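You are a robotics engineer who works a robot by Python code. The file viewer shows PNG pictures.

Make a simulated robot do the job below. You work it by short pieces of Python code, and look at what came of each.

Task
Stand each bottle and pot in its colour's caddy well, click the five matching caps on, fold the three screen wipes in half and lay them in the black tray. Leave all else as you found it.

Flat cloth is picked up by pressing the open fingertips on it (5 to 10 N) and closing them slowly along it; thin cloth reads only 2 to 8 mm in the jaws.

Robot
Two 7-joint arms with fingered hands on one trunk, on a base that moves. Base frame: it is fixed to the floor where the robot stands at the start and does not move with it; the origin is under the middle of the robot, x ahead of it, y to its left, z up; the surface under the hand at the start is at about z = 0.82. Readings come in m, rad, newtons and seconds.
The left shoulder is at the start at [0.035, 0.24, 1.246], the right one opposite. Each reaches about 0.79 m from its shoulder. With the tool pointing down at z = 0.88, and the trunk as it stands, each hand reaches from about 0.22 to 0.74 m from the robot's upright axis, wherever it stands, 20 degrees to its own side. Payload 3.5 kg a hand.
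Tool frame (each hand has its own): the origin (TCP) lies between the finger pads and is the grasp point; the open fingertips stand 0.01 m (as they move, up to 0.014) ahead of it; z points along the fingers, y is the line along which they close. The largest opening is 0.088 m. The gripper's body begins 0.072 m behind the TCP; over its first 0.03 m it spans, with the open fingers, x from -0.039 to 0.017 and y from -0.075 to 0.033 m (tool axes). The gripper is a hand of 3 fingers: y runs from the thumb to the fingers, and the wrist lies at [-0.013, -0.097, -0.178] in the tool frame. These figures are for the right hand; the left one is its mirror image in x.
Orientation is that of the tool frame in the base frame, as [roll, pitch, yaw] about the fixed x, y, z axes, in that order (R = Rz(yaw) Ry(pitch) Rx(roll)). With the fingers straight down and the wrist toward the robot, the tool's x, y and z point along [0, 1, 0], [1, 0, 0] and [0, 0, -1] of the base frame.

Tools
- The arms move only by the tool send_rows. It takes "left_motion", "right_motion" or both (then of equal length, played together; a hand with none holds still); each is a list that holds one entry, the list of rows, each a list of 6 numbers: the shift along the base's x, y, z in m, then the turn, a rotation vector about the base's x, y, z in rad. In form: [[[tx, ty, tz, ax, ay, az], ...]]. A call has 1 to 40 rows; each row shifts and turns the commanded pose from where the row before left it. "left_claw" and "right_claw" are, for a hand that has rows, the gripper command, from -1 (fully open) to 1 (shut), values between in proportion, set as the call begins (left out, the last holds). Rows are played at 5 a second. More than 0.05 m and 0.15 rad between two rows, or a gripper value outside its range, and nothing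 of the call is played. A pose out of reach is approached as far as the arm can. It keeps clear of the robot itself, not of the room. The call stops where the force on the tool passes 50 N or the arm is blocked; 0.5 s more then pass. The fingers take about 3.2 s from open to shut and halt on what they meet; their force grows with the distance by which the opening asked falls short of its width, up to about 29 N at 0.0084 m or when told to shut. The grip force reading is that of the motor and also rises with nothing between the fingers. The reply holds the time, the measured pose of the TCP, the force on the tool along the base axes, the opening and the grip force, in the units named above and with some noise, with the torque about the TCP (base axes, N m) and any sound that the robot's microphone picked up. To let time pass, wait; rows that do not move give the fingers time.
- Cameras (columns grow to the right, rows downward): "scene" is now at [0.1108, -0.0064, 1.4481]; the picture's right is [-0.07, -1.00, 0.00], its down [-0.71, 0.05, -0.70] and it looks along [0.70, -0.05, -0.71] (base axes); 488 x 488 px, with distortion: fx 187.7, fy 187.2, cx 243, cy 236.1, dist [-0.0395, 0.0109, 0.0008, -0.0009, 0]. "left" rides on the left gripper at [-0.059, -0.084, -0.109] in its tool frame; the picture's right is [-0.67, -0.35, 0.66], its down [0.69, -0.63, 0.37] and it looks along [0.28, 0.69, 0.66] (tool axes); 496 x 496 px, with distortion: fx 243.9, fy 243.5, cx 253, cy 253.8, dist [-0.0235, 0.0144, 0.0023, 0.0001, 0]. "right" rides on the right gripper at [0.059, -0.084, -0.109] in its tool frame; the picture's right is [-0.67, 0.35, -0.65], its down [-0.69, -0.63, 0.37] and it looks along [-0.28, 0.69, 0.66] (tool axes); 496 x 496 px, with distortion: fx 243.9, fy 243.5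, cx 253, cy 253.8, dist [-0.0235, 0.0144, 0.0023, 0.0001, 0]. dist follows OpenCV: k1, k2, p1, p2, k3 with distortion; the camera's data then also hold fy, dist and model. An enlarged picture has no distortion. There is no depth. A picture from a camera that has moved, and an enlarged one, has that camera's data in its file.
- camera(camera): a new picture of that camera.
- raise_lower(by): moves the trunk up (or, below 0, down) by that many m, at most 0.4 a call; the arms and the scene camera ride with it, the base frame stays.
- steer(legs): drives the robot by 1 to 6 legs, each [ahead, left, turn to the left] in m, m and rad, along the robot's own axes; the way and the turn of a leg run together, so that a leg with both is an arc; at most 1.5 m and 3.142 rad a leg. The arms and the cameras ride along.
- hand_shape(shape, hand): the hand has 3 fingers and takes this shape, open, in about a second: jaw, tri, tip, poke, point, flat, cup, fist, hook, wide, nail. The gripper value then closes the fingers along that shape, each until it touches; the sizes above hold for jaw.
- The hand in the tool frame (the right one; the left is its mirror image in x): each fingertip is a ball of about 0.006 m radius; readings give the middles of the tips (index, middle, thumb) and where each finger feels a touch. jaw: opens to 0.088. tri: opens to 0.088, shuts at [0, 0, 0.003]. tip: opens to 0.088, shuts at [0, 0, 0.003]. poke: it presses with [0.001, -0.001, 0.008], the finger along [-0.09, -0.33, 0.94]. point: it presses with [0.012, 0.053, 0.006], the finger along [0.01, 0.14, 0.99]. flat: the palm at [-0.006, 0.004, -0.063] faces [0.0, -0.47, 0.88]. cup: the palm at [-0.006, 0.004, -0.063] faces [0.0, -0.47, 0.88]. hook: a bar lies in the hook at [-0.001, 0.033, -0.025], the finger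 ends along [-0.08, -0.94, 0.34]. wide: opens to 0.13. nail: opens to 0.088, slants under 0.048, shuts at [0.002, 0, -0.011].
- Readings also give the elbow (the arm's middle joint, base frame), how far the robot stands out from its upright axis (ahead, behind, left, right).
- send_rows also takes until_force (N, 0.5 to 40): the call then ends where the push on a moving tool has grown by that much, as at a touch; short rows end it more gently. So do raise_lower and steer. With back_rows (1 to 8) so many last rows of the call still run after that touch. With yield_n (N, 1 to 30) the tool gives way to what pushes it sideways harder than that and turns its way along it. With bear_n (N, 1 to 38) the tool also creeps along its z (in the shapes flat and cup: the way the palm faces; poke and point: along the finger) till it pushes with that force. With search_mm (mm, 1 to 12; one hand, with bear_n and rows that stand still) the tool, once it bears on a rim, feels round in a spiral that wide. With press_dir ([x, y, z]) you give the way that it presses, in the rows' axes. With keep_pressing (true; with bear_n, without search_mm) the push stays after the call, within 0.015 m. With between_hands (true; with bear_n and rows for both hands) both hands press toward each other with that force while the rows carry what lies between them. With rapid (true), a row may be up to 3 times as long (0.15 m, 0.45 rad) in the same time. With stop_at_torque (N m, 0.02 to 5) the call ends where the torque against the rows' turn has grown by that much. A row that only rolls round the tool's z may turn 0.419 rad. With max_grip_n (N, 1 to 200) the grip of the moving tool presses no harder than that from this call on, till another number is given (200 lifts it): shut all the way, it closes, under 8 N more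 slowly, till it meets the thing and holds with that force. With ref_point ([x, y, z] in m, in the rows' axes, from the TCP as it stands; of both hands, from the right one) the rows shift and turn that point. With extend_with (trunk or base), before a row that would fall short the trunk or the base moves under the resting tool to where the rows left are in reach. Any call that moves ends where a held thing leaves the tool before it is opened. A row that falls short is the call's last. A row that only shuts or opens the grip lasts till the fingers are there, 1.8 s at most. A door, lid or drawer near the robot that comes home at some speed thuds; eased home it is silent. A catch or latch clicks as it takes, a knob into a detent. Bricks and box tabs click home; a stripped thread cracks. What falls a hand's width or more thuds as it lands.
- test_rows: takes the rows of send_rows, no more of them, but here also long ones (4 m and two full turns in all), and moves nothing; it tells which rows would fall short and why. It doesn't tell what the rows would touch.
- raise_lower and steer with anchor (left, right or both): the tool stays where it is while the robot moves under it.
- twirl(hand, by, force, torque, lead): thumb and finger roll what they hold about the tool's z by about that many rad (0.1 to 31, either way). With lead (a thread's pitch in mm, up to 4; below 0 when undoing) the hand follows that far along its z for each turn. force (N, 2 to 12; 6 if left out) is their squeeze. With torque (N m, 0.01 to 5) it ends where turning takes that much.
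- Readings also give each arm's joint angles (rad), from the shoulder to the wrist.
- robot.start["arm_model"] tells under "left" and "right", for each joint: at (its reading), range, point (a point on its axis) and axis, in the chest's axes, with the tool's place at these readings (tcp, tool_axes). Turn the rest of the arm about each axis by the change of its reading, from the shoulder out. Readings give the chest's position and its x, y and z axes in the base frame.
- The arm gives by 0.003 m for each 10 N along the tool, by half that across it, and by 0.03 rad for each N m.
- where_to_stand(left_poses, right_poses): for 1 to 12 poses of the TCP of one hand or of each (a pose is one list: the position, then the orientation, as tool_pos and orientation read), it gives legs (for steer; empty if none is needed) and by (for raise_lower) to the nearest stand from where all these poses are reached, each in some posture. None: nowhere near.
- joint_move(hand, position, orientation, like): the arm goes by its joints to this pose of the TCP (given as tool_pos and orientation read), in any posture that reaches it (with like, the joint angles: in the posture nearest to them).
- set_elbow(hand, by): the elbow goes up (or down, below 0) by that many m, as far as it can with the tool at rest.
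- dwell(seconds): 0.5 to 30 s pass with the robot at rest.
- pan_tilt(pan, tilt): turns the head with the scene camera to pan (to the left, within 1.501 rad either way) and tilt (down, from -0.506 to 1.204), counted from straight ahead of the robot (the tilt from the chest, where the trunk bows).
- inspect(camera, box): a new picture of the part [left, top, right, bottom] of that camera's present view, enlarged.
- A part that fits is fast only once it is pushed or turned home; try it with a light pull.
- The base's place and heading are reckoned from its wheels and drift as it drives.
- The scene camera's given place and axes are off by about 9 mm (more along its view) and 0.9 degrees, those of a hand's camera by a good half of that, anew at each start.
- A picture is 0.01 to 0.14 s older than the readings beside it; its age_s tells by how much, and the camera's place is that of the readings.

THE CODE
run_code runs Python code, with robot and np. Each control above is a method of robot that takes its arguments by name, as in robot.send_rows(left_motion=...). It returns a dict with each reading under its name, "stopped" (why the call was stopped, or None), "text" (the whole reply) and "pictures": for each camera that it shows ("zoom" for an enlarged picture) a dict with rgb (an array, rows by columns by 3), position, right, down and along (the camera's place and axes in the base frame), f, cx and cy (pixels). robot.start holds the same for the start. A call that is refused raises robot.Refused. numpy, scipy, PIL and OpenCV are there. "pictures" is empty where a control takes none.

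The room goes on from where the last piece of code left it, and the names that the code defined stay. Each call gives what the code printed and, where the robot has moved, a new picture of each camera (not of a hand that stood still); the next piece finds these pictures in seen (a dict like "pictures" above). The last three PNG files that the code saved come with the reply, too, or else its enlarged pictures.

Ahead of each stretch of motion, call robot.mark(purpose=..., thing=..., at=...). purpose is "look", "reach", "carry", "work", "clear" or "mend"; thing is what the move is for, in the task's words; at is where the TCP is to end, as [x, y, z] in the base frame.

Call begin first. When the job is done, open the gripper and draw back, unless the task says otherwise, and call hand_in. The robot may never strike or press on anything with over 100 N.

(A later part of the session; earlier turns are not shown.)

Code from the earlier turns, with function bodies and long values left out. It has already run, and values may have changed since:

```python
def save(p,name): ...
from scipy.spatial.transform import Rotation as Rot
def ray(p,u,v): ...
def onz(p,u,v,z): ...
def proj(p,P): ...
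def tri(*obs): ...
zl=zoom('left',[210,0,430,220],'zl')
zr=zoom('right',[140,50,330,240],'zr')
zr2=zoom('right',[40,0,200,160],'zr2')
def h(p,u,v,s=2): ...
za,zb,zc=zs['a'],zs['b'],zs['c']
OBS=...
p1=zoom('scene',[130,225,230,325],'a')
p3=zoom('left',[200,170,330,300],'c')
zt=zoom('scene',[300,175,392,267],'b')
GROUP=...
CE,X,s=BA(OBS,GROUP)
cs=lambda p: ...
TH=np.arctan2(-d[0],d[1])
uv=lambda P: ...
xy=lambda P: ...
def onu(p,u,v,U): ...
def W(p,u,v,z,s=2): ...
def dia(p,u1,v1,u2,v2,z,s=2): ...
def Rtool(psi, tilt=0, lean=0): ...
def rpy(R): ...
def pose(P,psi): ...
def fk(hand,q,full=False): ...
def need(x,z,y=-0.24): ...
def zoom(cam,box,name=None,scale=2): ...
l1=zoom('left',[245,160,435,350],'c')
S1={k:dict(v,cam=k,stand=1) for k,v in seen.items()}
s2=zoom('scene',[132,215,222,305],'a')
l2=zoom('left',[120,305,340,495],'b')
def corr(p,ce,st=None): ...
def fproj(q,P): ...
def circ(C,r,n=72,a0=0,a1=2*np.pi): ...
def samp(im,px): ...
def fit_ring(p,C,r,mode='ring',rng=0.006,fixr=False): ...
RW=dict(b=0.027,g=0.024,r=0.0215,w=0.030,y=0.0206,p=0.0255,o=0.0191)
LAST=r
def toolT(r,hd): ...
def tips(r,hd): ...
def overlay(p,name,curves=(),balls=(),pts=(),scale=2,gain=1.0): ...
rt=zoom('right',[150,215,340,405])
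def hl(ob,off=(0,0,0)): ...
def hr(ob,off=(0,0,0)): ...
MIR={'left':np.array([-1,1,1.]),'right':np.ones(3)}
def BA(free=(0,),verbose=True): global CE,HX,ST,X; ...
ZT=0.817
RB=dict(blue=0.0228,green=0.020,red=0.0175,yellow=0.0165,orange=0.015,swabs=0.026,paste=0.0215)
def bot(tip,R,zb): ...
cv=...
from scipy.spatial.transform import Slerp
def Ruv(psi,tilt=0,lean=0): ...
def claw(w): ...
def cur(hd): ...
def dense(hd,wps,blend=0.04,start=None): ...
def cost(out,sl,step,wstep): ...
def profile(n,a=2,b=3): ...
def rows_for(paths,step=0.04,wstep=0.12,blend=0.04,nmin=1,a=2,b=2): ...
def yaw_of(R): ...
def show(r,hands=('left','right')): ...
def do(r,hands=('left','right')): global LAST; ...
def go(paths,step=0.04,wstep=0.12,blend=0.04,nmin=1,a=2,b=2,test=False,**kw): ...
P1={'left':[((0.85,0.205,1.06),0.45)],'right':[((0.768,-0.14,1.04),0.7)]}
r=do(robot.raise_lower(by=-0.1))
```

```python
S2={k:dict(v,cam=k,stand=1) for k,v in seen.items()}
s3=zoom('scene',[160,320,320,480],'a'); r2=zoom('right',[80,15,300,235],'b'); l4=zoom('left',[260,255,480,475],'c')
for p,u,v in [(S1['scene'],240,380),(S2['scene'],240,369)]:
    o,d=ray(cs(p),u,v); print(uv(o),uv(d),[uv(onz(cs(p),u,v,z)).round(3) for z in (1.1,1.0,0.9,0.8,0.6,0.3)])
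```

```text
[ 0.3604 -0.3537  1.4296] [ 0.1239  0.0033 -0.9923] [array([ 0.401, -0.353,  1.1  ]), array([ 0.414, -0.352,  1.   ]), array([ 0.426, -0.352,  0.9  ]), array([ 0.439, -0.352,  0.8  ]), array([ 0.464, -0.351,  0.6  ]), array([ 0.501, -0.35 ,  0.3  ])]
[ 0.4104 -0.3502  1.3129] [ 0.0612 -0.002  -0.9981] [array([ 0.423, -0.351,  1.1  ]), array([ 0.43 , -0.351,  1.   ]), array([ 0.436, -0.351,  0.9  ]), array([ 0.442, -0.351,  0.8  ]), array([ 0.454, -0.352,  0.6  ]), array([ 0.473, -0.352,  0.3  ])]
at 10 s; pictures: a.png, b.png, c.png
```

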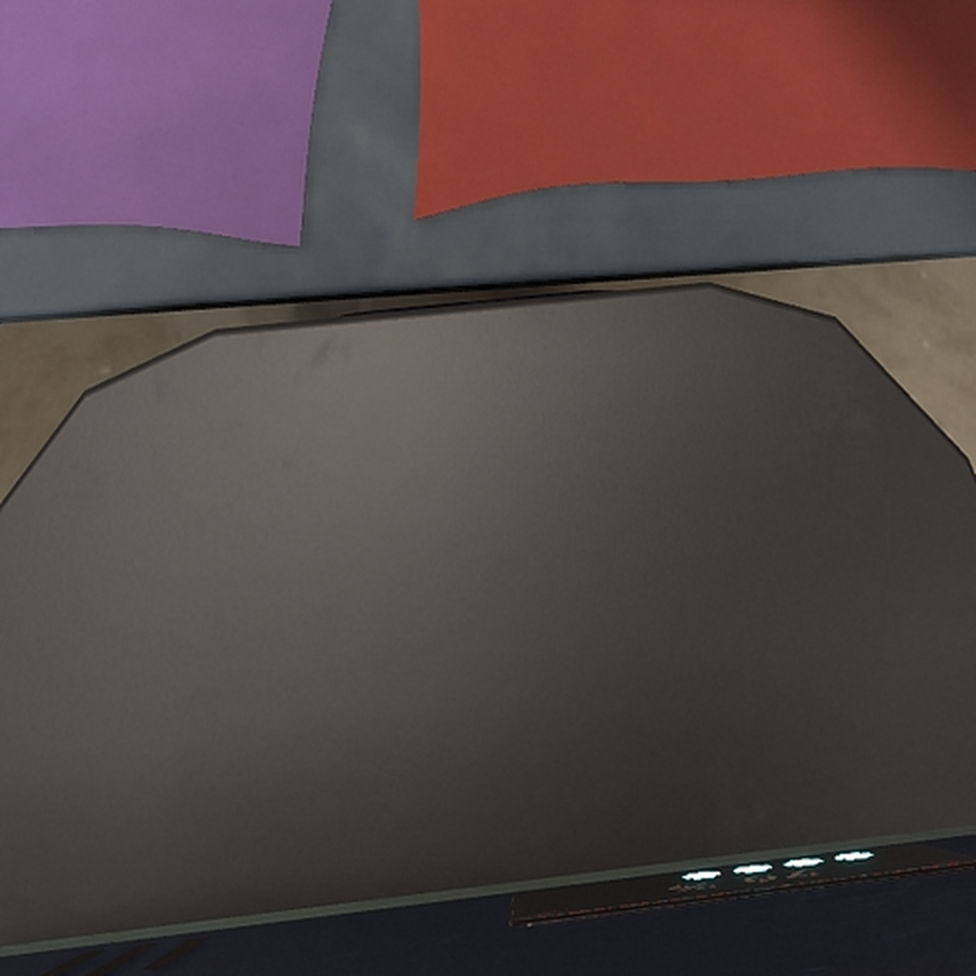

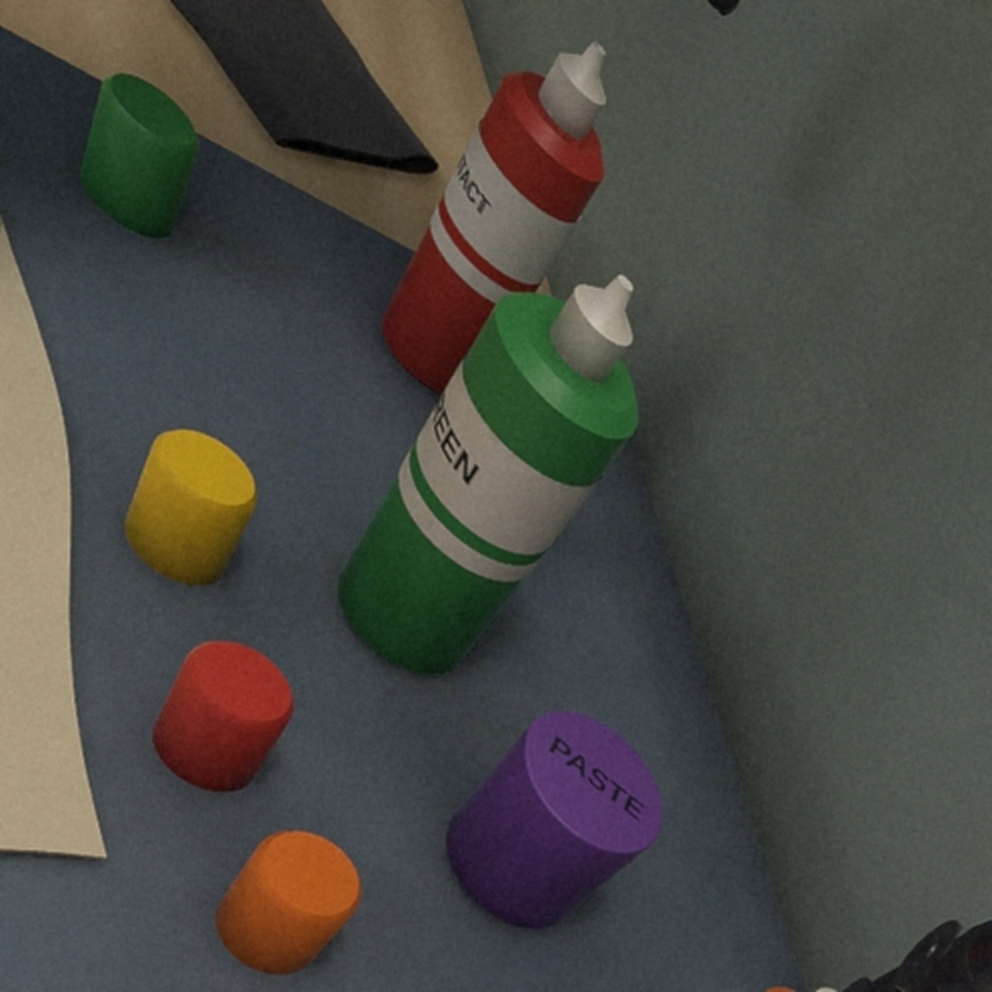

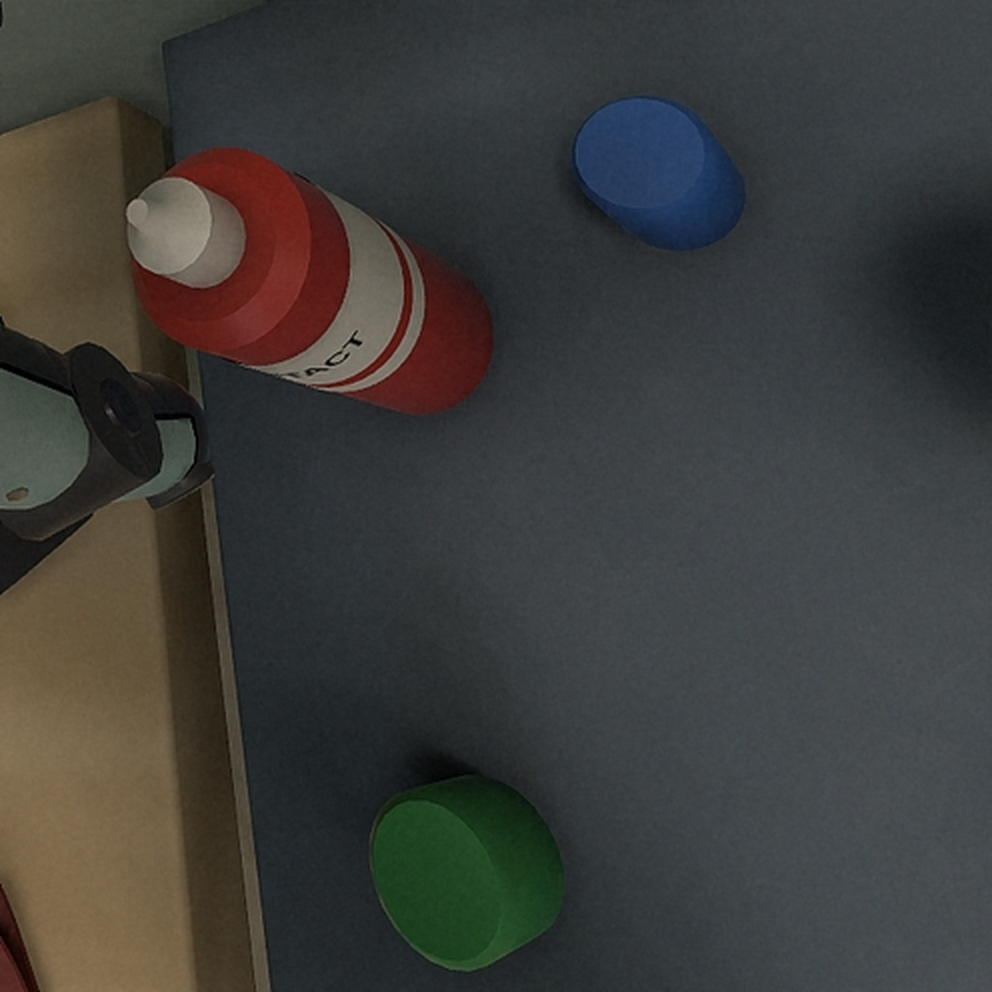

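```python
OBS['red_tip']+=[h(r2,598,46),h(l4,136,212)]; OBS['green_tip']+=[h(r2,624,283)]; OBS['bw_fr']+=[h(r2,106,857)]
for n,pics in dict(gcap=[r2,l4,l2],ycap=[r2,l2,p3,zr2,p1],rcap=[r2,l2,p3,zr2,p1],ocap=[r2,zl,zr2,p1,s2],bcap=[l4,p3,za]).items():
    OBS[n]=[]
    for p in pics:
        c,rr,sco,ob=fit_ring(p,X[n],0.0108,mode='edge',rng=0.005); print(n,p['cam'],p['stand'],uv(c),round(rr,4),round(sco,2)); OBS[n].append(ob)
for n,R_,pics in [('paste_top',0.0212,[r2,zl,zr2,za]),('swabs_top',0.0258,[l1,s2,zl,zr,S2['right']])]:
    OBS[n]=[]
    for p in pics:
        c,rr,sco,ob=fit_ring(p,X[n],R_,mode='edge',rng=0.005); print(n,p['cam'],p['stand'],uv(c),round(rr,4),round(sco,2)); OBS[n].append(ob)
r3=zoom('right',[100,225,360,495],'a'); s4=zoom('scene',[35,195,135,295],'b'); s5=zoom('scene',[270,180,440,350],'c')
```

```text
gcap right 1 [0.7646 0.2186 0.8431] 0.0104 0.33
gcap left 1 [0.7621 0.2176 0.8431] 0.0108 0.35
gcap left 1 [0.7669 0.2198 0.8431] 0.0106 0.22
ycap right 1 [0.7577 0.0921 0.8432] 0.011 0.38
ycap left 1 [0.7597 0.0929 0.8432] 0.011 0.39
ycap left 0 [0.7614 0.0921 0.8432] 0.0109 0.37
ycap right 0 [0.7608 0.0924 0.8432] 0.0107 0.34
ycap scene 0 [0.7614 0.0927 0.8432] 0.0113 0.32
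rcap right 1 [0.7548 0.0287 0.8433] 0.011 0.32
rcap left 1 [0.7569 0.0296 0.8433] 0.011 0.33
rcap left 0 [0.7579 0.0291 0.8433] 0.0107 0.32
rcap right 0 [0.7557 0.0285 0.8433] 0.0119 0.28
rcap scene 0 [0.7569 0.0297 0.8433] 0.0121 0.2
ocap right 1 [ 0.7612 -0.0208  0.8428] 0.0111 0.35
ocap left 0 [ 0.7648 -0.021   0.8428] 0.011 0.27
ocap right 0 [ 0.7646 -0.0202  0.8428] 0.0108 0.29
ocap scene 0 [ 0.7648 -0.0206  0.8428] 0.0113 0.21
ocap scene 1 [ 0.7626 -0.0205  0.8428] 0.012 0.3
bcap left 1 [0.8747 0.1505 0.8432] 0.0106 0.38
bcap left 0 [0.8791 0.1523 0.8432] 0.0107 0.19
bcap scene 0 [0.8799 0.1527 0.8432] 0.0109 0.12
paste_top right 1 [0.8362 0.004  0.8618] 0.0218 0.26
paste_top left 0 [0.8387 0.0048 0.8618] 0.0218 0.2
paste_top right 0 [0.8378 0.0045 0.8618] 0.0218 0.24
paste_top scene 0 [0.8393 0.0051 0.8618] 0.0218 0.17
swabs_top left 1 [ 0.7823 -0.1269  0.8939] 0.0264 0.45
swabs_top scene 1 [ 0.7819 -0.1267  0.8939] 0.0265 0.39
swabs_top left 0 [ 0.7829 -0.1271  0.8939] 0.0267 0.43
swabs_top right 0 [ 0.7822 -0.1267  0.8939] 0.0267 0.4
swabs_top right 1 [ 0.7798 -0.1278  0.8939] 0.0267 0.28
at 10 s; pictures: a.png, b.png, c.png
```

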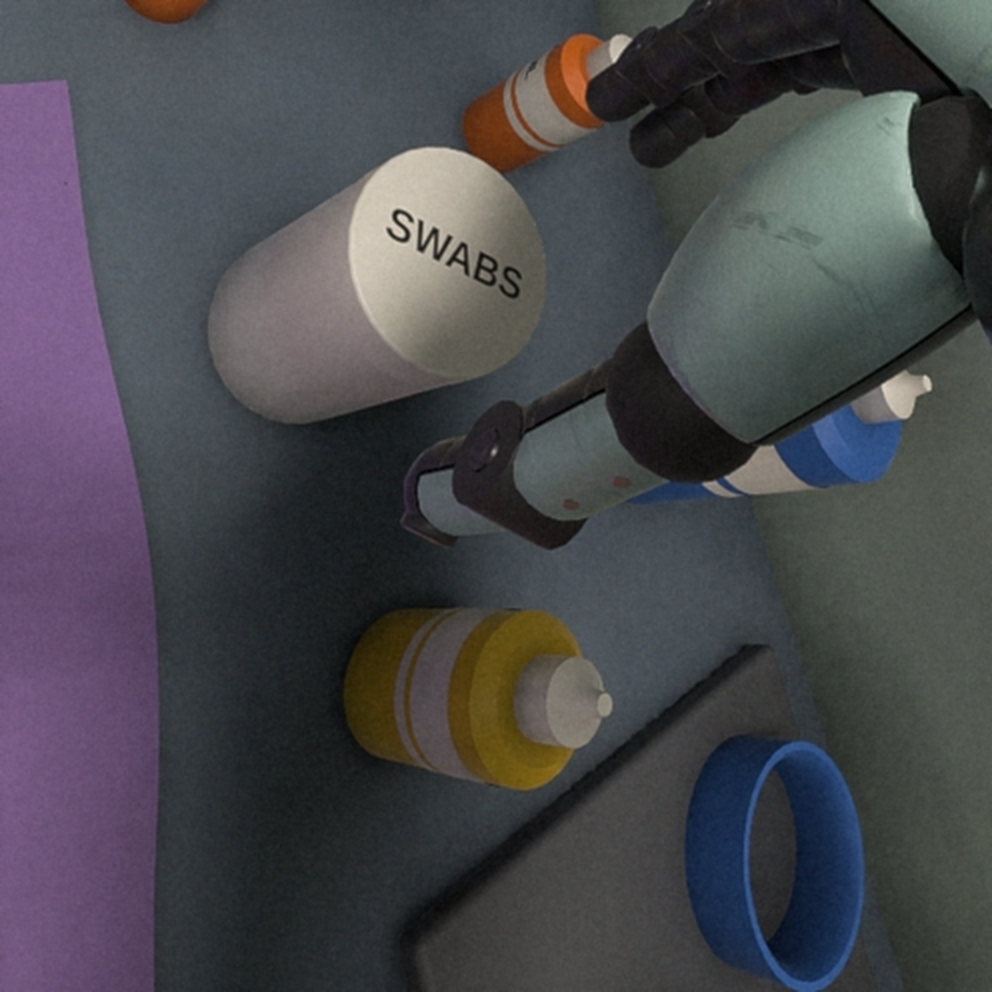

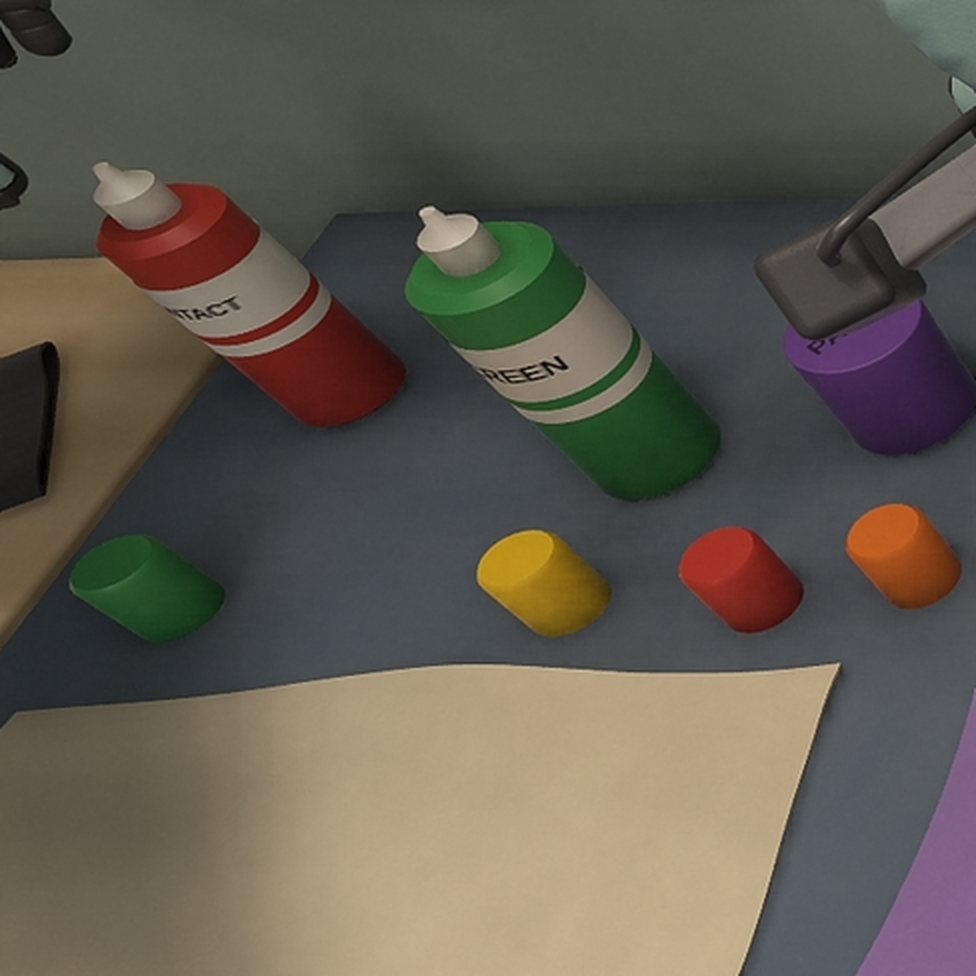

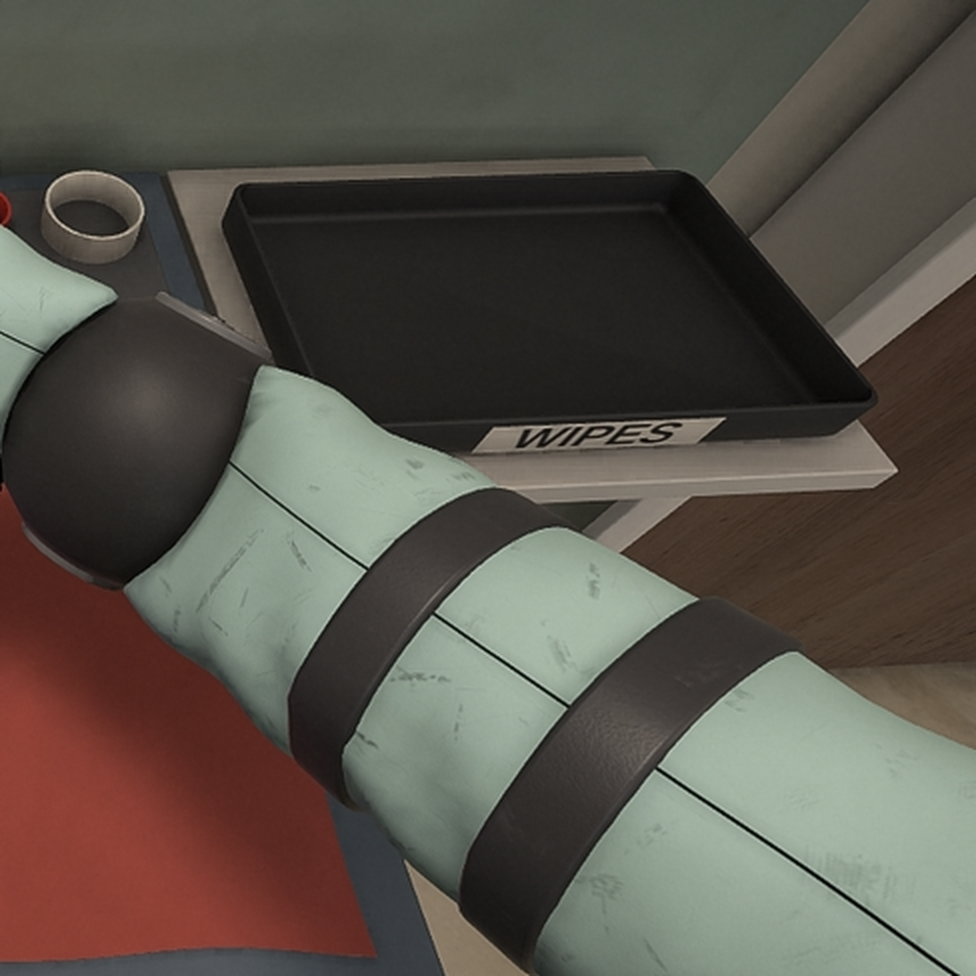

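```python
OBS['yellow_tip']+=[h(r3,604,705)]; OBS['blue_tip']+=[h(r3,927,383)]; OBS['pw_fl']+=[h(r3,66,81)]
OBS['bwell'].append(fit_ring(r3,X['bwell'],RW['b'])[3]); OBS['wwell'].append(fit_ring(s5,X['wwell'],RW['w'])[3])
OBS['red_tip']+=[h(s4,100,166)]; OBS['green_tip']+=[h(s4,427,211)]; OBS['bw_fr']+=[h(s4,839,664)]; OBS['bw_fl']+=[h(s4,14,713)]; OBS['rw_nr']+=[h(s5,378,957)]
OBS['pw_nr']+=[h(s3,300,247)]; OBS['rw_nl']+=[h(s3,414,219)]
for n in 'gyro': OBS[n+'cap'].append(fit_ring(s4,X[n+'cap'],0.0108,mode='edge',rng=0.004)[3])
OBS['shelf_fl']=[h(s4,336,214),h(l4,163,43),h(l2,204,298)]; GROUP['table'].append('shelf_fl')
OBS['tray_fr']=[h(s5,686,171),h(zt,643,191)]; OBS['tray_nr']=[h(s5,877,401),h(zt,887,380),(S1['right'],358,477)]; OBS['tray_fl']=[h(s5,239,183),h(zt,170,255),h(rt,648,362)]
GROUP['tray']=['tray_fr','tray_nr','tray_fl']
BA()
```

```text
rms 0.7172769110829809 {'table': np.float64(0.822038469957901), 'cap': np.float64(0.8487225554843182), 'well': np.float64(0.8549918279146127), 'tray': np.float64(0.8538172603946798)}
scene [-0.0007  0.0055  0.0088  0.0149  0.0026  0.0044] sd [0.0005 0.0008 0.0008 0.0009 0.0008 0.0006]
left [-0.0025  0.0021 -0.0008  0.0092 -0.0013  0.0057] sd [0.0005 0.0004 0.001  0.0009 0.0009 0.0006]
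right [ 0.0002 -0.0015 -0.0126 -0.0056  0.0057  0.0075] sd [0.0005 0.0003 0.0011 0.0011 0.0011 0.0007]
{0: array([-0.0037,  0.0014, -0.0035]), 1: array([0., 0., 0.])}
blue_tip [ 0.8904 -0.1937  0.9355] sd [0.0013 0.0005 0.0012] [0.4, 0.6, 1.0, 0.7, 0.3, 0.5]
yellow_tip [ 0.7827 -0.2246  0.9006] sd [0.001  0.0004 0.0012] [0.4, 1.1, 1.1, 0.5, 0.9, 0.1, 1.1, 2.5]
orange_tip [ 0.8667 -0.0781  0.9003] sd [0.0012 0.0007 0.0012] [0.5, 1.1, 0.8, 0.6, 0.7, 0.8]
green_tip [0.8157 0.0838 0.9406] sd [0.0008 0.0009 0.0011] [1.1, 0.4, 0.4, 1.6, 1.0, 0.9]
pw_fl [ 0.728  -0.0537  0.8221] sd [0.0008 0.0006 0.0012] [0.6, 0.3, 0.5, 0.3, 1.3, 0.2, 0.9, 0.8, 0.5]
bw_fr [ 0.7248 -0.009   0.8224] sd [0.0007 0.0007 0.0012] [0.3, 0.7, 0.7, 1.9, 0.6, 0.0, 1.1, 0.3, 0.4, 1.2]
pw_fr [ 0.7129 -0.3023  0.8223] sd [0.001  0.0004 0.0013] [0.3, 1.8, 0.3, 0.5, 0.8]
rw_fl [ 0.7196 -0.3329  0.8215] sd [0.001  0.0004 0.0013] [0.4, 0.3, 0.2, 1.4, 1.8]
swabs_top [ 0.777  -0.1291  0.8986] sd [0.001  0.0006 0.0012] [0.6, 0.4, 0.2, 0.4, 1.2]
paste_top [0.8317 0.0014 0.8666] sd [0.0011 0.0008 0.0012] [0.6, 0.3, 0.4, 0.3]
ocap [ 0.7572 -0.0241  0.8488] sd [0.0008 0.0007 0.0012] [0.9, 0.6, 1.0, 0.3, 1.6, 0.6]
rcap [0.751  0.0253 0.8486] sd [0.0008 0.0007 0.0012] [0.3, 0.7, 0.6, 1.4, 0.5, 0.8]
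ycap [0.7537 0.0876 0.849 ] sd [0.0007 0.0008 0.0011] [0.9, 0.1, 0.5, 0.7, 0.2, 0.6]
bwell [ 0.8751 -0.3145  0.8548] sd [0.0012 0.0004 0.0012] [0.2, 0.5, 0.0, 1.2, 0.3, 0.8, 1.2]
ywell [ 0.8019 -0.3515  0.8549] sd [0.0011 0.0003 0.0013] [0.3, 0.4, 0.5, 1.0, 0.3]
gwell [ 0.8739 -0.3905  0.8553] sd [0.0013 0.0004 0.0013] [0.4, 0.5, 0.3, 1.0, 0.4]
bcap [0.8712 0.1471 0.8483] sd [0.0008 0.0008 0.0012] [0.9, 1.4, 0.1]
bw_nl [0.4717 0.2422 0.8222] sd [0.0007 0.001  0.0013] [0.6, 0.9]
bw_nr [ 0.4732 -0.0069  0.822 ] sd [0.0009 0.0008 0.0013] [0.0]
pw_nl [ 0.4779 -0.0349  0.8219] sd [0.0007 0.0007 0.0013] [0.5, 0.4]
pw_nr [ 0.4609 -0.2827  0.8223] sd [0.0007 0.0005 0.0013] [1.9, 1.5, 1.0]
rw_nl [ 0.4659 -0.3256  0.822 ] sd [0.0007 0.0005 0.0013] [0.7, 0.6, 0.4]
rw_nr [ 0.4626 -0.5757  0.8222] sd [0.0009 0.0007 0.0013] [0.8, 1.1, 0.3]
bw_fl [0.7233 0.2409 0.822 ] sd [0.0007 0.0011 0.0012] [0.5, 0.4, 0.4]
rwell [ 0.8731 -0.4664  0.855 ] sd [0.0014 0.0004 0.0014] [0.1, 0.2, 0.2]
wwell [ 0.8718 -0.5422  0.855 ] sd [0.0015 0.0005 0.0014] [0.2, 0.5, 0.6, 0.4]
pwell [ 0.8005 -0.4272  0.855 ] sd [0.0012 0.0004 0.0014] [0.1, 0.3, 0.3]
owell [ 0.7994 -0.5033  0.855 ] sd [0.0013 0.0004 0.0014] [0.1, 0.3, 0.2]
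red_tip [0.853  0.2055 0.9309] sd [0.0007 0.0009 0.001 ] [1.1, 1.1, 0.3, 0.9, 2.1, 0.5]
rw_fr [ 0.7151 -0.5811  0.8221] sd [0.0012 0.0006 0.0013] [0.5, 0.6]
gcap [0.76   0.2126 0.8489] sd [0.0005 0.0007 0.001 ] [0.9, 1.1, 0.5, 0.5]
shelf_fl [0.9464 0.2577 0.8218] sd [0.0009 0.0012 0.0013] [0.2, 0.6, 1.1]
tray_fr [ 0.8826 -0.9431  0.8539] sd [0.0032 0.0026 0.0023] [0.3, 0.3]
tray_nr [ 0.6975 -0.9408  0.8535] sd [0.0022 0.0025 0.0022] [0.7, 0.5, 1.6]
tray_fl [ 0.8846 -0.6406  0.8541] sd [0.0027 0.0012 0.0023] [1.6, 1.6, 2.3]
idx [0.0052 0.0494 0.0022] [[-0.7, 0.2], [-0.0, -0.5], [0.2, 0.9], [0.3, 0.8]]
mid [-0.0092  0.0497  0.0033] [[-1.4, -0.6], [-1.7, 0.4]]
riv1 [ 0.0022 -0.0456 -0.0376] [[-0.2, -0.7], [-0.7, 0.7], [-1.2, -1.9], [-0.2, 1.0]]
riv2 [ 0.0016 -0.0482 -0.0293] [[-0.6, -1.0], [-0.9, 0.9], [-1.0, -1.7], [-0.3, 1.4]]
hub [ 0.0073 -0.0441 -0.0142] [[-0.8, -1.0], [-1.7, 0.9], [-1.0, -1.7], [0.3, 0.8]]
pip [ 0.014   0.036  -0.0318] [[-0.4, 0.1], [-0.4, -0.1]]
at 10 s; pictures: none, as the robot has not moved
```

```python
ZT=0.822
U=lambda n:uv(X[n]).copy()
def tcp_for(hd,P,psi,off=(-0.001,0,0)):
    return np.array(P,float)-uv(Ruv(psi)@(np.array(off)*MIR[hd]))
def still(hd,n=1,**kw): return do(robot.send_rows(**{hd+'_motion':[[[0]*6]*n]},**kw),[hd])
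g=tcp_for('right',[*U('swabs_top')[:2],0.886],0.7)
robot.mark(purpose='reach',thing='swabs pot',at=xy(g).tolist())
go({'right':[(g+[0,0,0.03],0.7),(g,0.7)]},step=0.02,blend=0.015)
r=still('right',1,right_claw=claw(0.04),max_grip_n=12); print(r['right_fingertips'])
```

```text
t 11.7 stopped None
right uv [ 0.7771 -0.128   0.8846] yaw 0.703 zax [-0.002  0.003 -1.   ] F [-0.5  0.4  0.9] open 0.0724 grip 0.0 elbow [ 0.589 -0.464  1.053] q [1.475, -0.044, -1.014, 0.99, 1.115, -1.304, 0.962]
  > right joints allow a turn about the tool's z of: [0.524, -0.698]
t 12.8 stopped None
right uv [ 0.7772 -0.1282  0.8847] yaw 0.703 zax [-0.002  0.003 -1.   ] F [-1.   0.3  1. ] open 0.0462 grip 12.5 elbow [ 0.588 -0.464  1.053] q [1.475, -0.045, -1.012, 0.99, 1.114, -1.304, 0.962]
  > left_mean force: [-0.77, -1.01, -0.86]
  > right_mean force: [-0.94, 0.1, 0.95]
  > right_touch: [[0.0045, 0.0263, 0.0034], [-0.0079, 0.0254, 0.0035], [0.0001, -0.0257, 0.0037]]
  > right joints allow a turn about the tool's z of: [0.524, -0.698]
[[0.0046, 0.0297, 0.0034], [-0.0091, 0.0304, 0.0033], [0.0003, -0.0294, 0.003]]
at 13 s; pictures: scene, right
```

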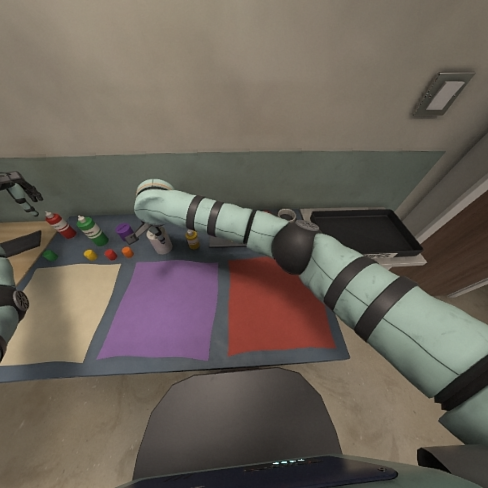

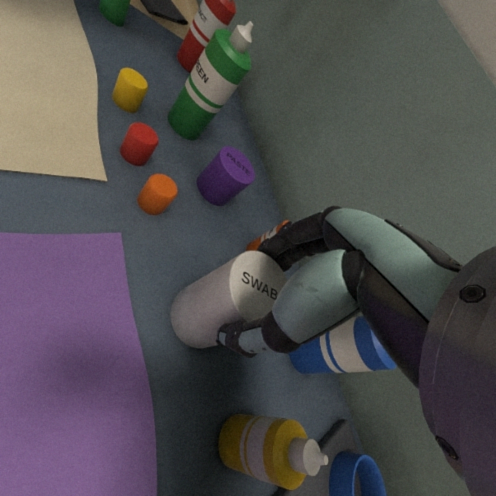

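```python
H=uv(cur('right')[0])[2]-ZT
w=tcp_for('right',[*U('wwell')[:2],0.855+0.012+H],0.3)
robot.mark(purpose='carry',thing='swabs pot',at=xy(w-[0,0,0.036]).tolist())
go({'right':[((0.775,-0.130,0.995),0.7),((0.80,-0.36,0.995),0.5),((w[0],w[1],0.975),0.3),(w,0.3)]},blend=[0.03,0.1,0.03])
def held(hd,R,ztop,zbot,off=(-0.001,0,0)):
    P,Rm=cur(hd); o=np.array(off)*MIR[hd]
    return [P+circ(o+[0,0,z],R)@Rm.T for z in (ztop,zbot)]
ra=zoom('right',[130,215,330,415]); sa=zoom('scene',[245,165,335,255])
cv=held('right',0.0265,H-0.0766,H)+[circ(X['wwell'],0.031),circ(X['wwell'],0.029)]
overlay(ra,'a',cv,gain=1.4); overlay(sa,'b',cv,gain=1.3)
```

```text
t 16.6 stopped None
right uv [ 0.8711 -0.5413  0.9292] yaw 0.299 zax [-0.002 -0.    -1.   ] F [ 1.1  0.2 -0.5] open 0.045 grip 12.2 elbow [ 0.556 -0.757  1.055] q [1.121, 0.897, -0.719, 1.564, 1.386, -1.438, 0.895]
  > right_touch: [[0.0038, 0.0257, 0.0024], [-0.0087, 0.0252, 0.003], [0.0002, -0.0248, 0.0033]]
  > right joints allow a turn about the tool's z of: [1.571, -1.571]
at 17 s; pictures: scene, right, a.png, b.png
```

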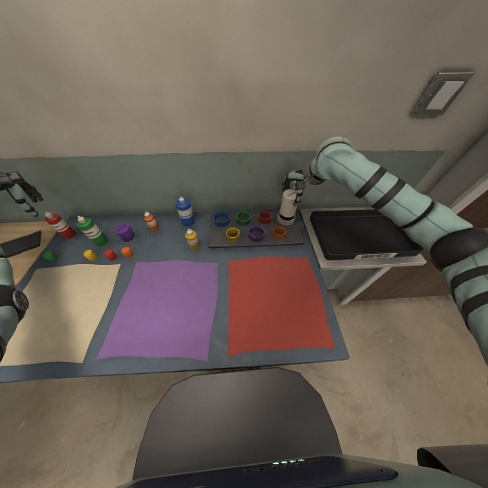

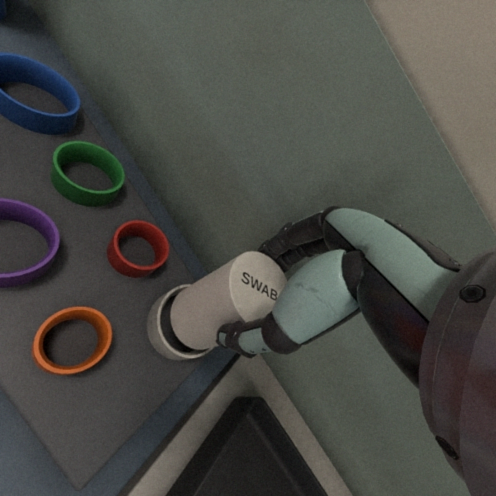

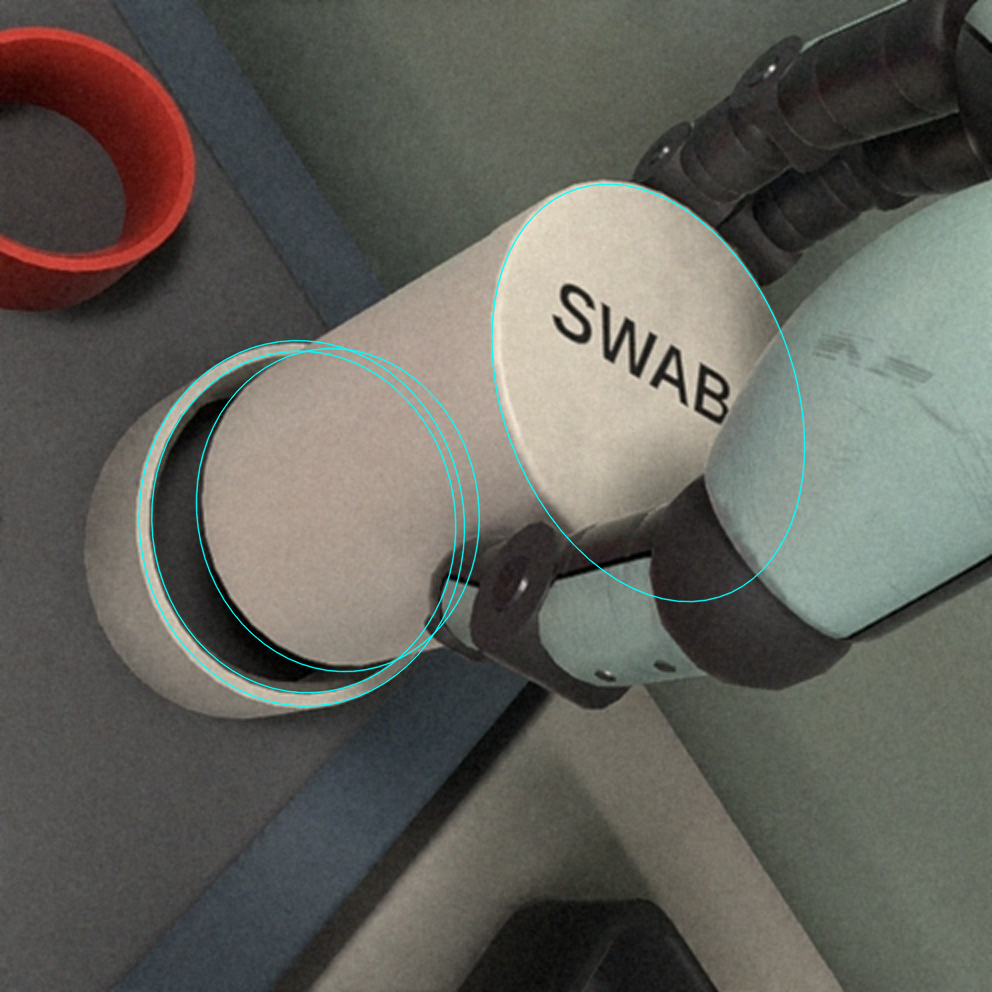

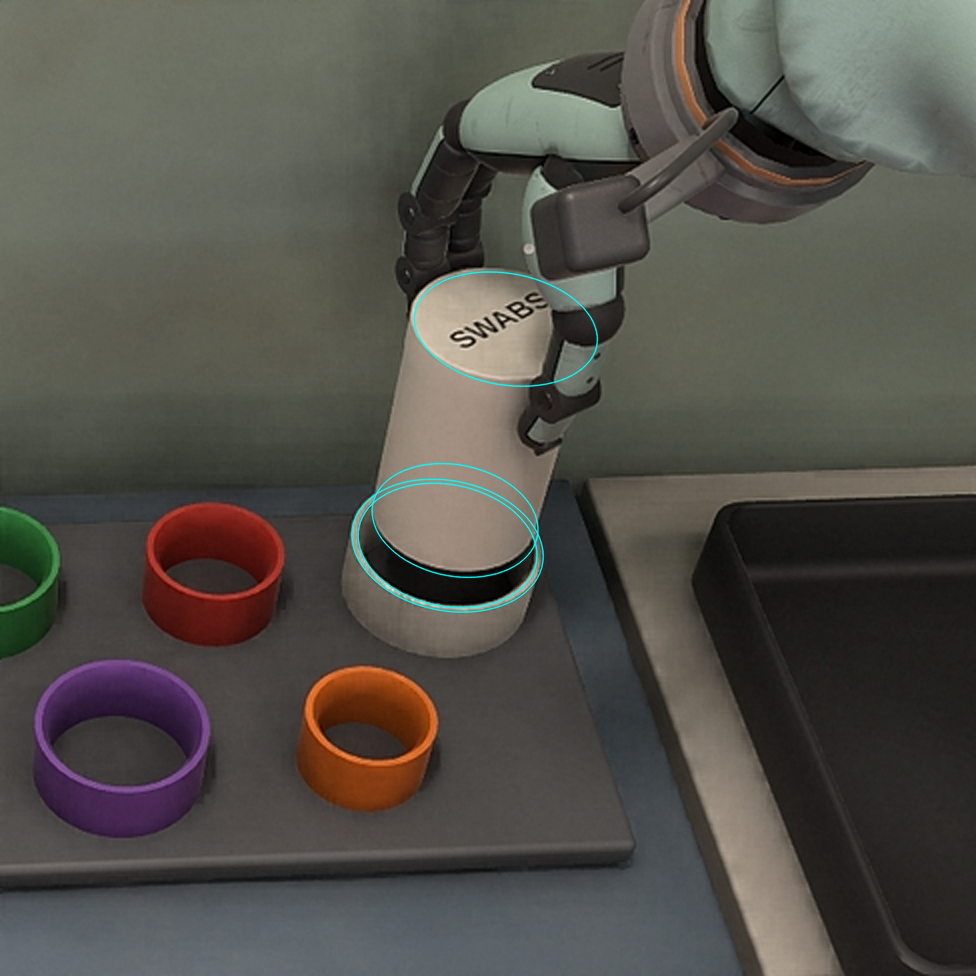

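```python
r=go({'right':[((w[0]-0.0005,w[1],0.826+H),0.3)]},step=0.005,a=0,b=1,until_force=5)
print('bottom z',uv(cur('right')[0])[2]-H)
```

```text
t 19.0 stopped stopped in row 9 (right hand): the force on the tool changed by as much as was asked; the commanded pose now lies on the row's line, as far along as the tool got
right uv [ 0.8712 -0.5418  0.8964] yaw 0.299 zax [-0. -0. -1.] F [-0.  -0.3  0.6] open 0.0452 grip 12.4 elbow [ 0.55  -0.755  1.038] q [1.066, 0.871, -0.731, 1.545, 1.312, -1.367, 0.866]
  > right_touch: [[0.0042, 0.0254, 0.0029], [-0.0087, 0.0253, 0.0032], [0.0003, -0.0254, 0.0014]]
  > right joints allow a turn about the tool's z of: [1.571, -1.396]
  > stopped in row 9 (right hand): the force on the tool changed by as much as was asked; the commanded pose now lies on the row's line, as far along as the tool got
bottom z 0.8336999999999999
at 19 s; pictures: scene, right
```

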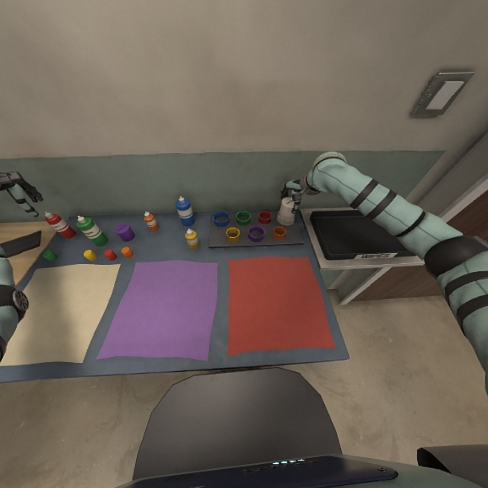

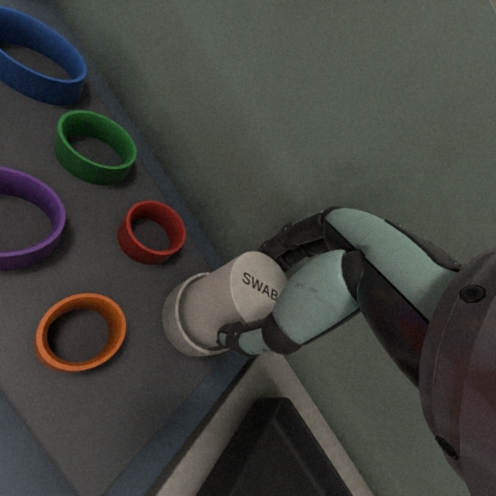

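```python
ZC=0.832
robot.mark(purpose='clear',thing='swabs pot',at=xy((w[0],w[1],0.94)).tolist())
still('right',1,right_claw=claw(0.062))
g=tcp_for('right',U('yellow_tip')-[0,0,0.034],0.6)
robot.mark(purpose='reach',thing='yellow bottle',at=xy(g).tolist())
go({'right':[((w[0],w[1],0.955),0.3),((g[0],g[1],0.955),0.6),(g,0.6)]},blend=[0.03,0.035],b=4)
rb=zoom('right',[130,215,330,415]); overlay(rb,'a',bot(X['yellow_tip'],0.0165,ZT),gain=1.4)
sb=zoom('scene',[225,175,315,265]); c=X['wwell']; overlay(sb,'b',[circ([c[0],c[1],ZC+0.0766],0.0265)],gain=1.3)
```

```text
t 20.1 stopped None
right uv [ 0.8711 -0.5412  0.8958] yaw 0.299 zax [-0.002 -0.    -1.   ] F [-0.2  0.6  0.9] open 0.0617 grip 0.0 elbow [ 0.552 -0.754  1.038] q [1.066, 0.869, -0.733, 1.543, 1.311, -1.367, 0.866]
  > left_mean force: [-0.57, 0.35, -0.37]
  > right_mean force: [-0.21, 0.21, 0.93]
  > right joints allow a turn about the tool's z of: [1.571, -1.396]
t 23.4 stopped None
right uv [ 0.7819 -0.2232  0.8663] yaw 0.599 zax [ 0.003  0.002 -1.   ] F [0.7 0.1 0.2] open 0.0617 grip 0.0 elbow [ 0.601 -0.557  1.023] q [1.314, 0.237, -1.042, 1.382, 1.087, -1.424, 1.154]
  > right joints allow a turn about the tool's z of: [1.222, -1.396]
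at 23 s; pictures: scene, right, a.png, b.png
```

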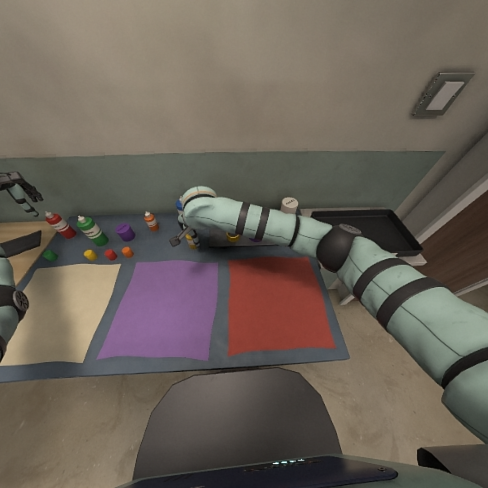

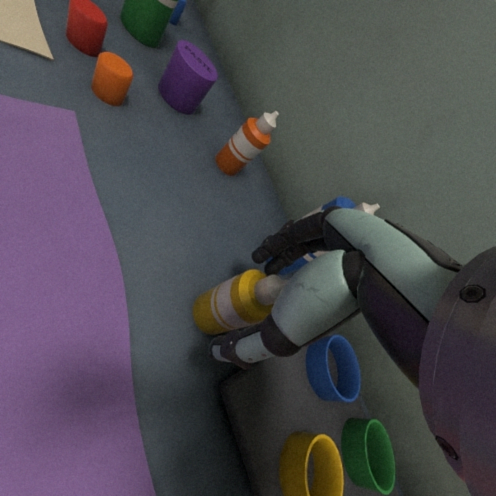

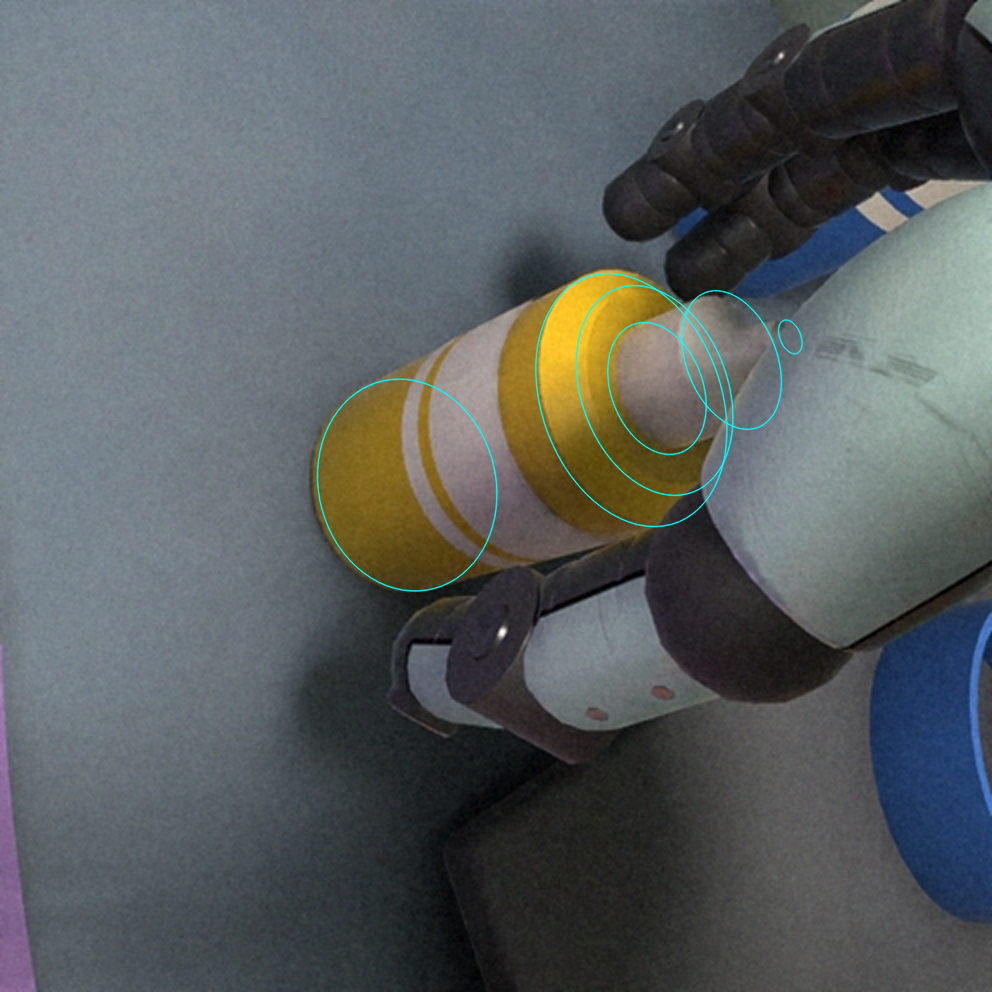

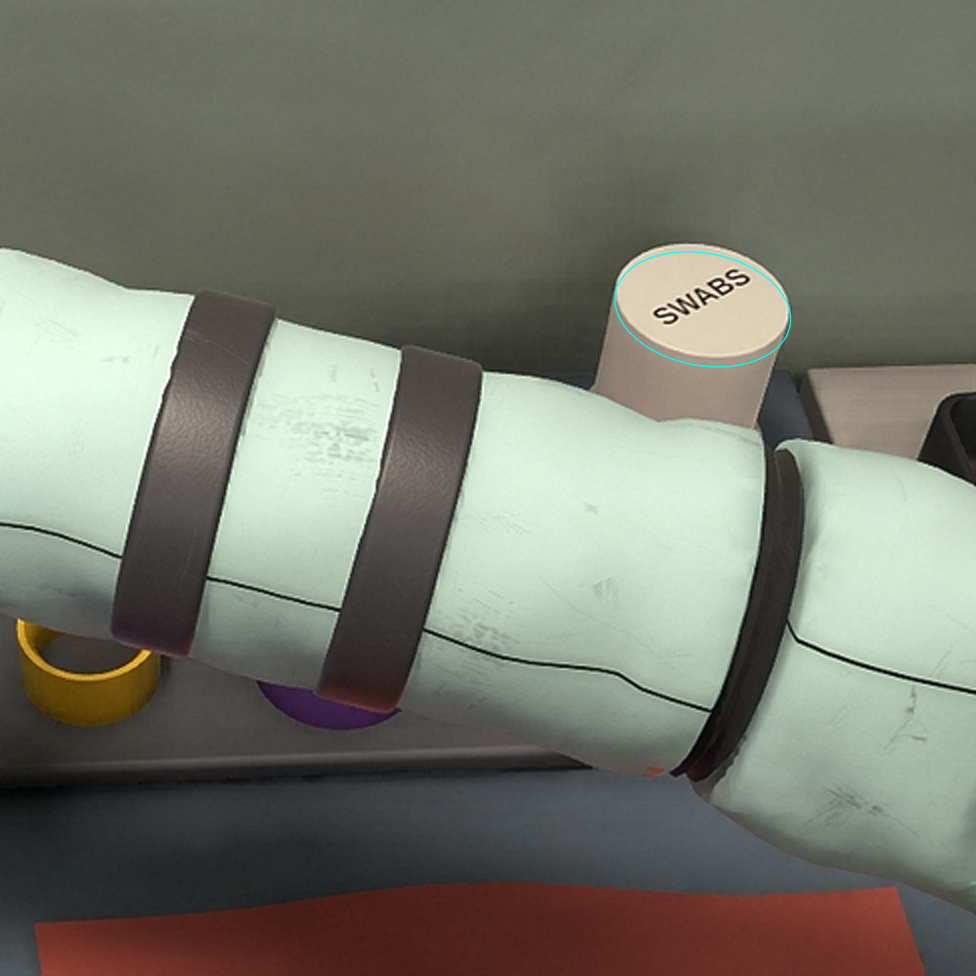

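```python
still('right',1,right_claw=claw(0.02),max_grip_n=12)
H=uv(cur('right')[0])[2]-ZT
w=tcp_for('right',[*U('ywell')[:2],0.855+0.010+H],0.5)
robot.mark(purpose='carry',thing='yellow bottle',at=xy(w-[0,0,0.033]).tolist())
go({'right':[((g[0],g[1],w[2]+0.025),0.6),((w[0],w[1],w[2]+0.025),0.5),(w,0.5)]},blend=[0.03,0.02],step=0.035)
ra=zoom('right',[130,215,330,415])
overlay(ra,'a',held('right',0.0168,H-0.0536,H)+[circ(X['ywell'],0.0216),circ(X['ywell'],0.0196)],gain=1.4)
```

```text
t 24.9 stopped None
right uv [ 0.7821 -0.2234  0.8667] yaw 0.599 zax [ 0.003  0.002 -1.   ] F [ 0.8 -0.   0.3] open 0.0256 grip 8.6 elbow [ 0.601 -0.557  1.023] q [1.314, 0.237, -1.042, 1.384, 1.087, -1.424, 1.154]
  > left_mean force: [-0.95, -1.0, 0.25]
  > right_mean force: [0.78, 0.17, 0.33]
  > right_touch: [[0.0034, 0.0146, 0.0031], [-0.0078, 0.0132, 0.0033], [0.0, -0.0171, 0.0023]]
  > right joints allow a turn about the tool's z of: [1.222, -1.396]
t 27.0 stopped None
right uv [ 0.8011 -0.351   0.9095] yaw 0.498 zax [ 0.002 -0.001 -1.   ] F [ 1.2 -0.1  0.5] open 0.0256 grip 8.8 elbow [ 0.595 -0.664  1.034] q [1.229, 0.578, -0.911, 1.688, 1.243, -1.559, 1.185]
  > right_touch: [[0.0038, 0.0142, 0.0026], [-0.0076, 0.0138, 0.0041], [-0.0001, -0.0169, 0.0027]]
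  > right joints allow a turn about the tool's z of: [1.396, -1.92]
at 27 s; pictures: scene, right, a.png
```

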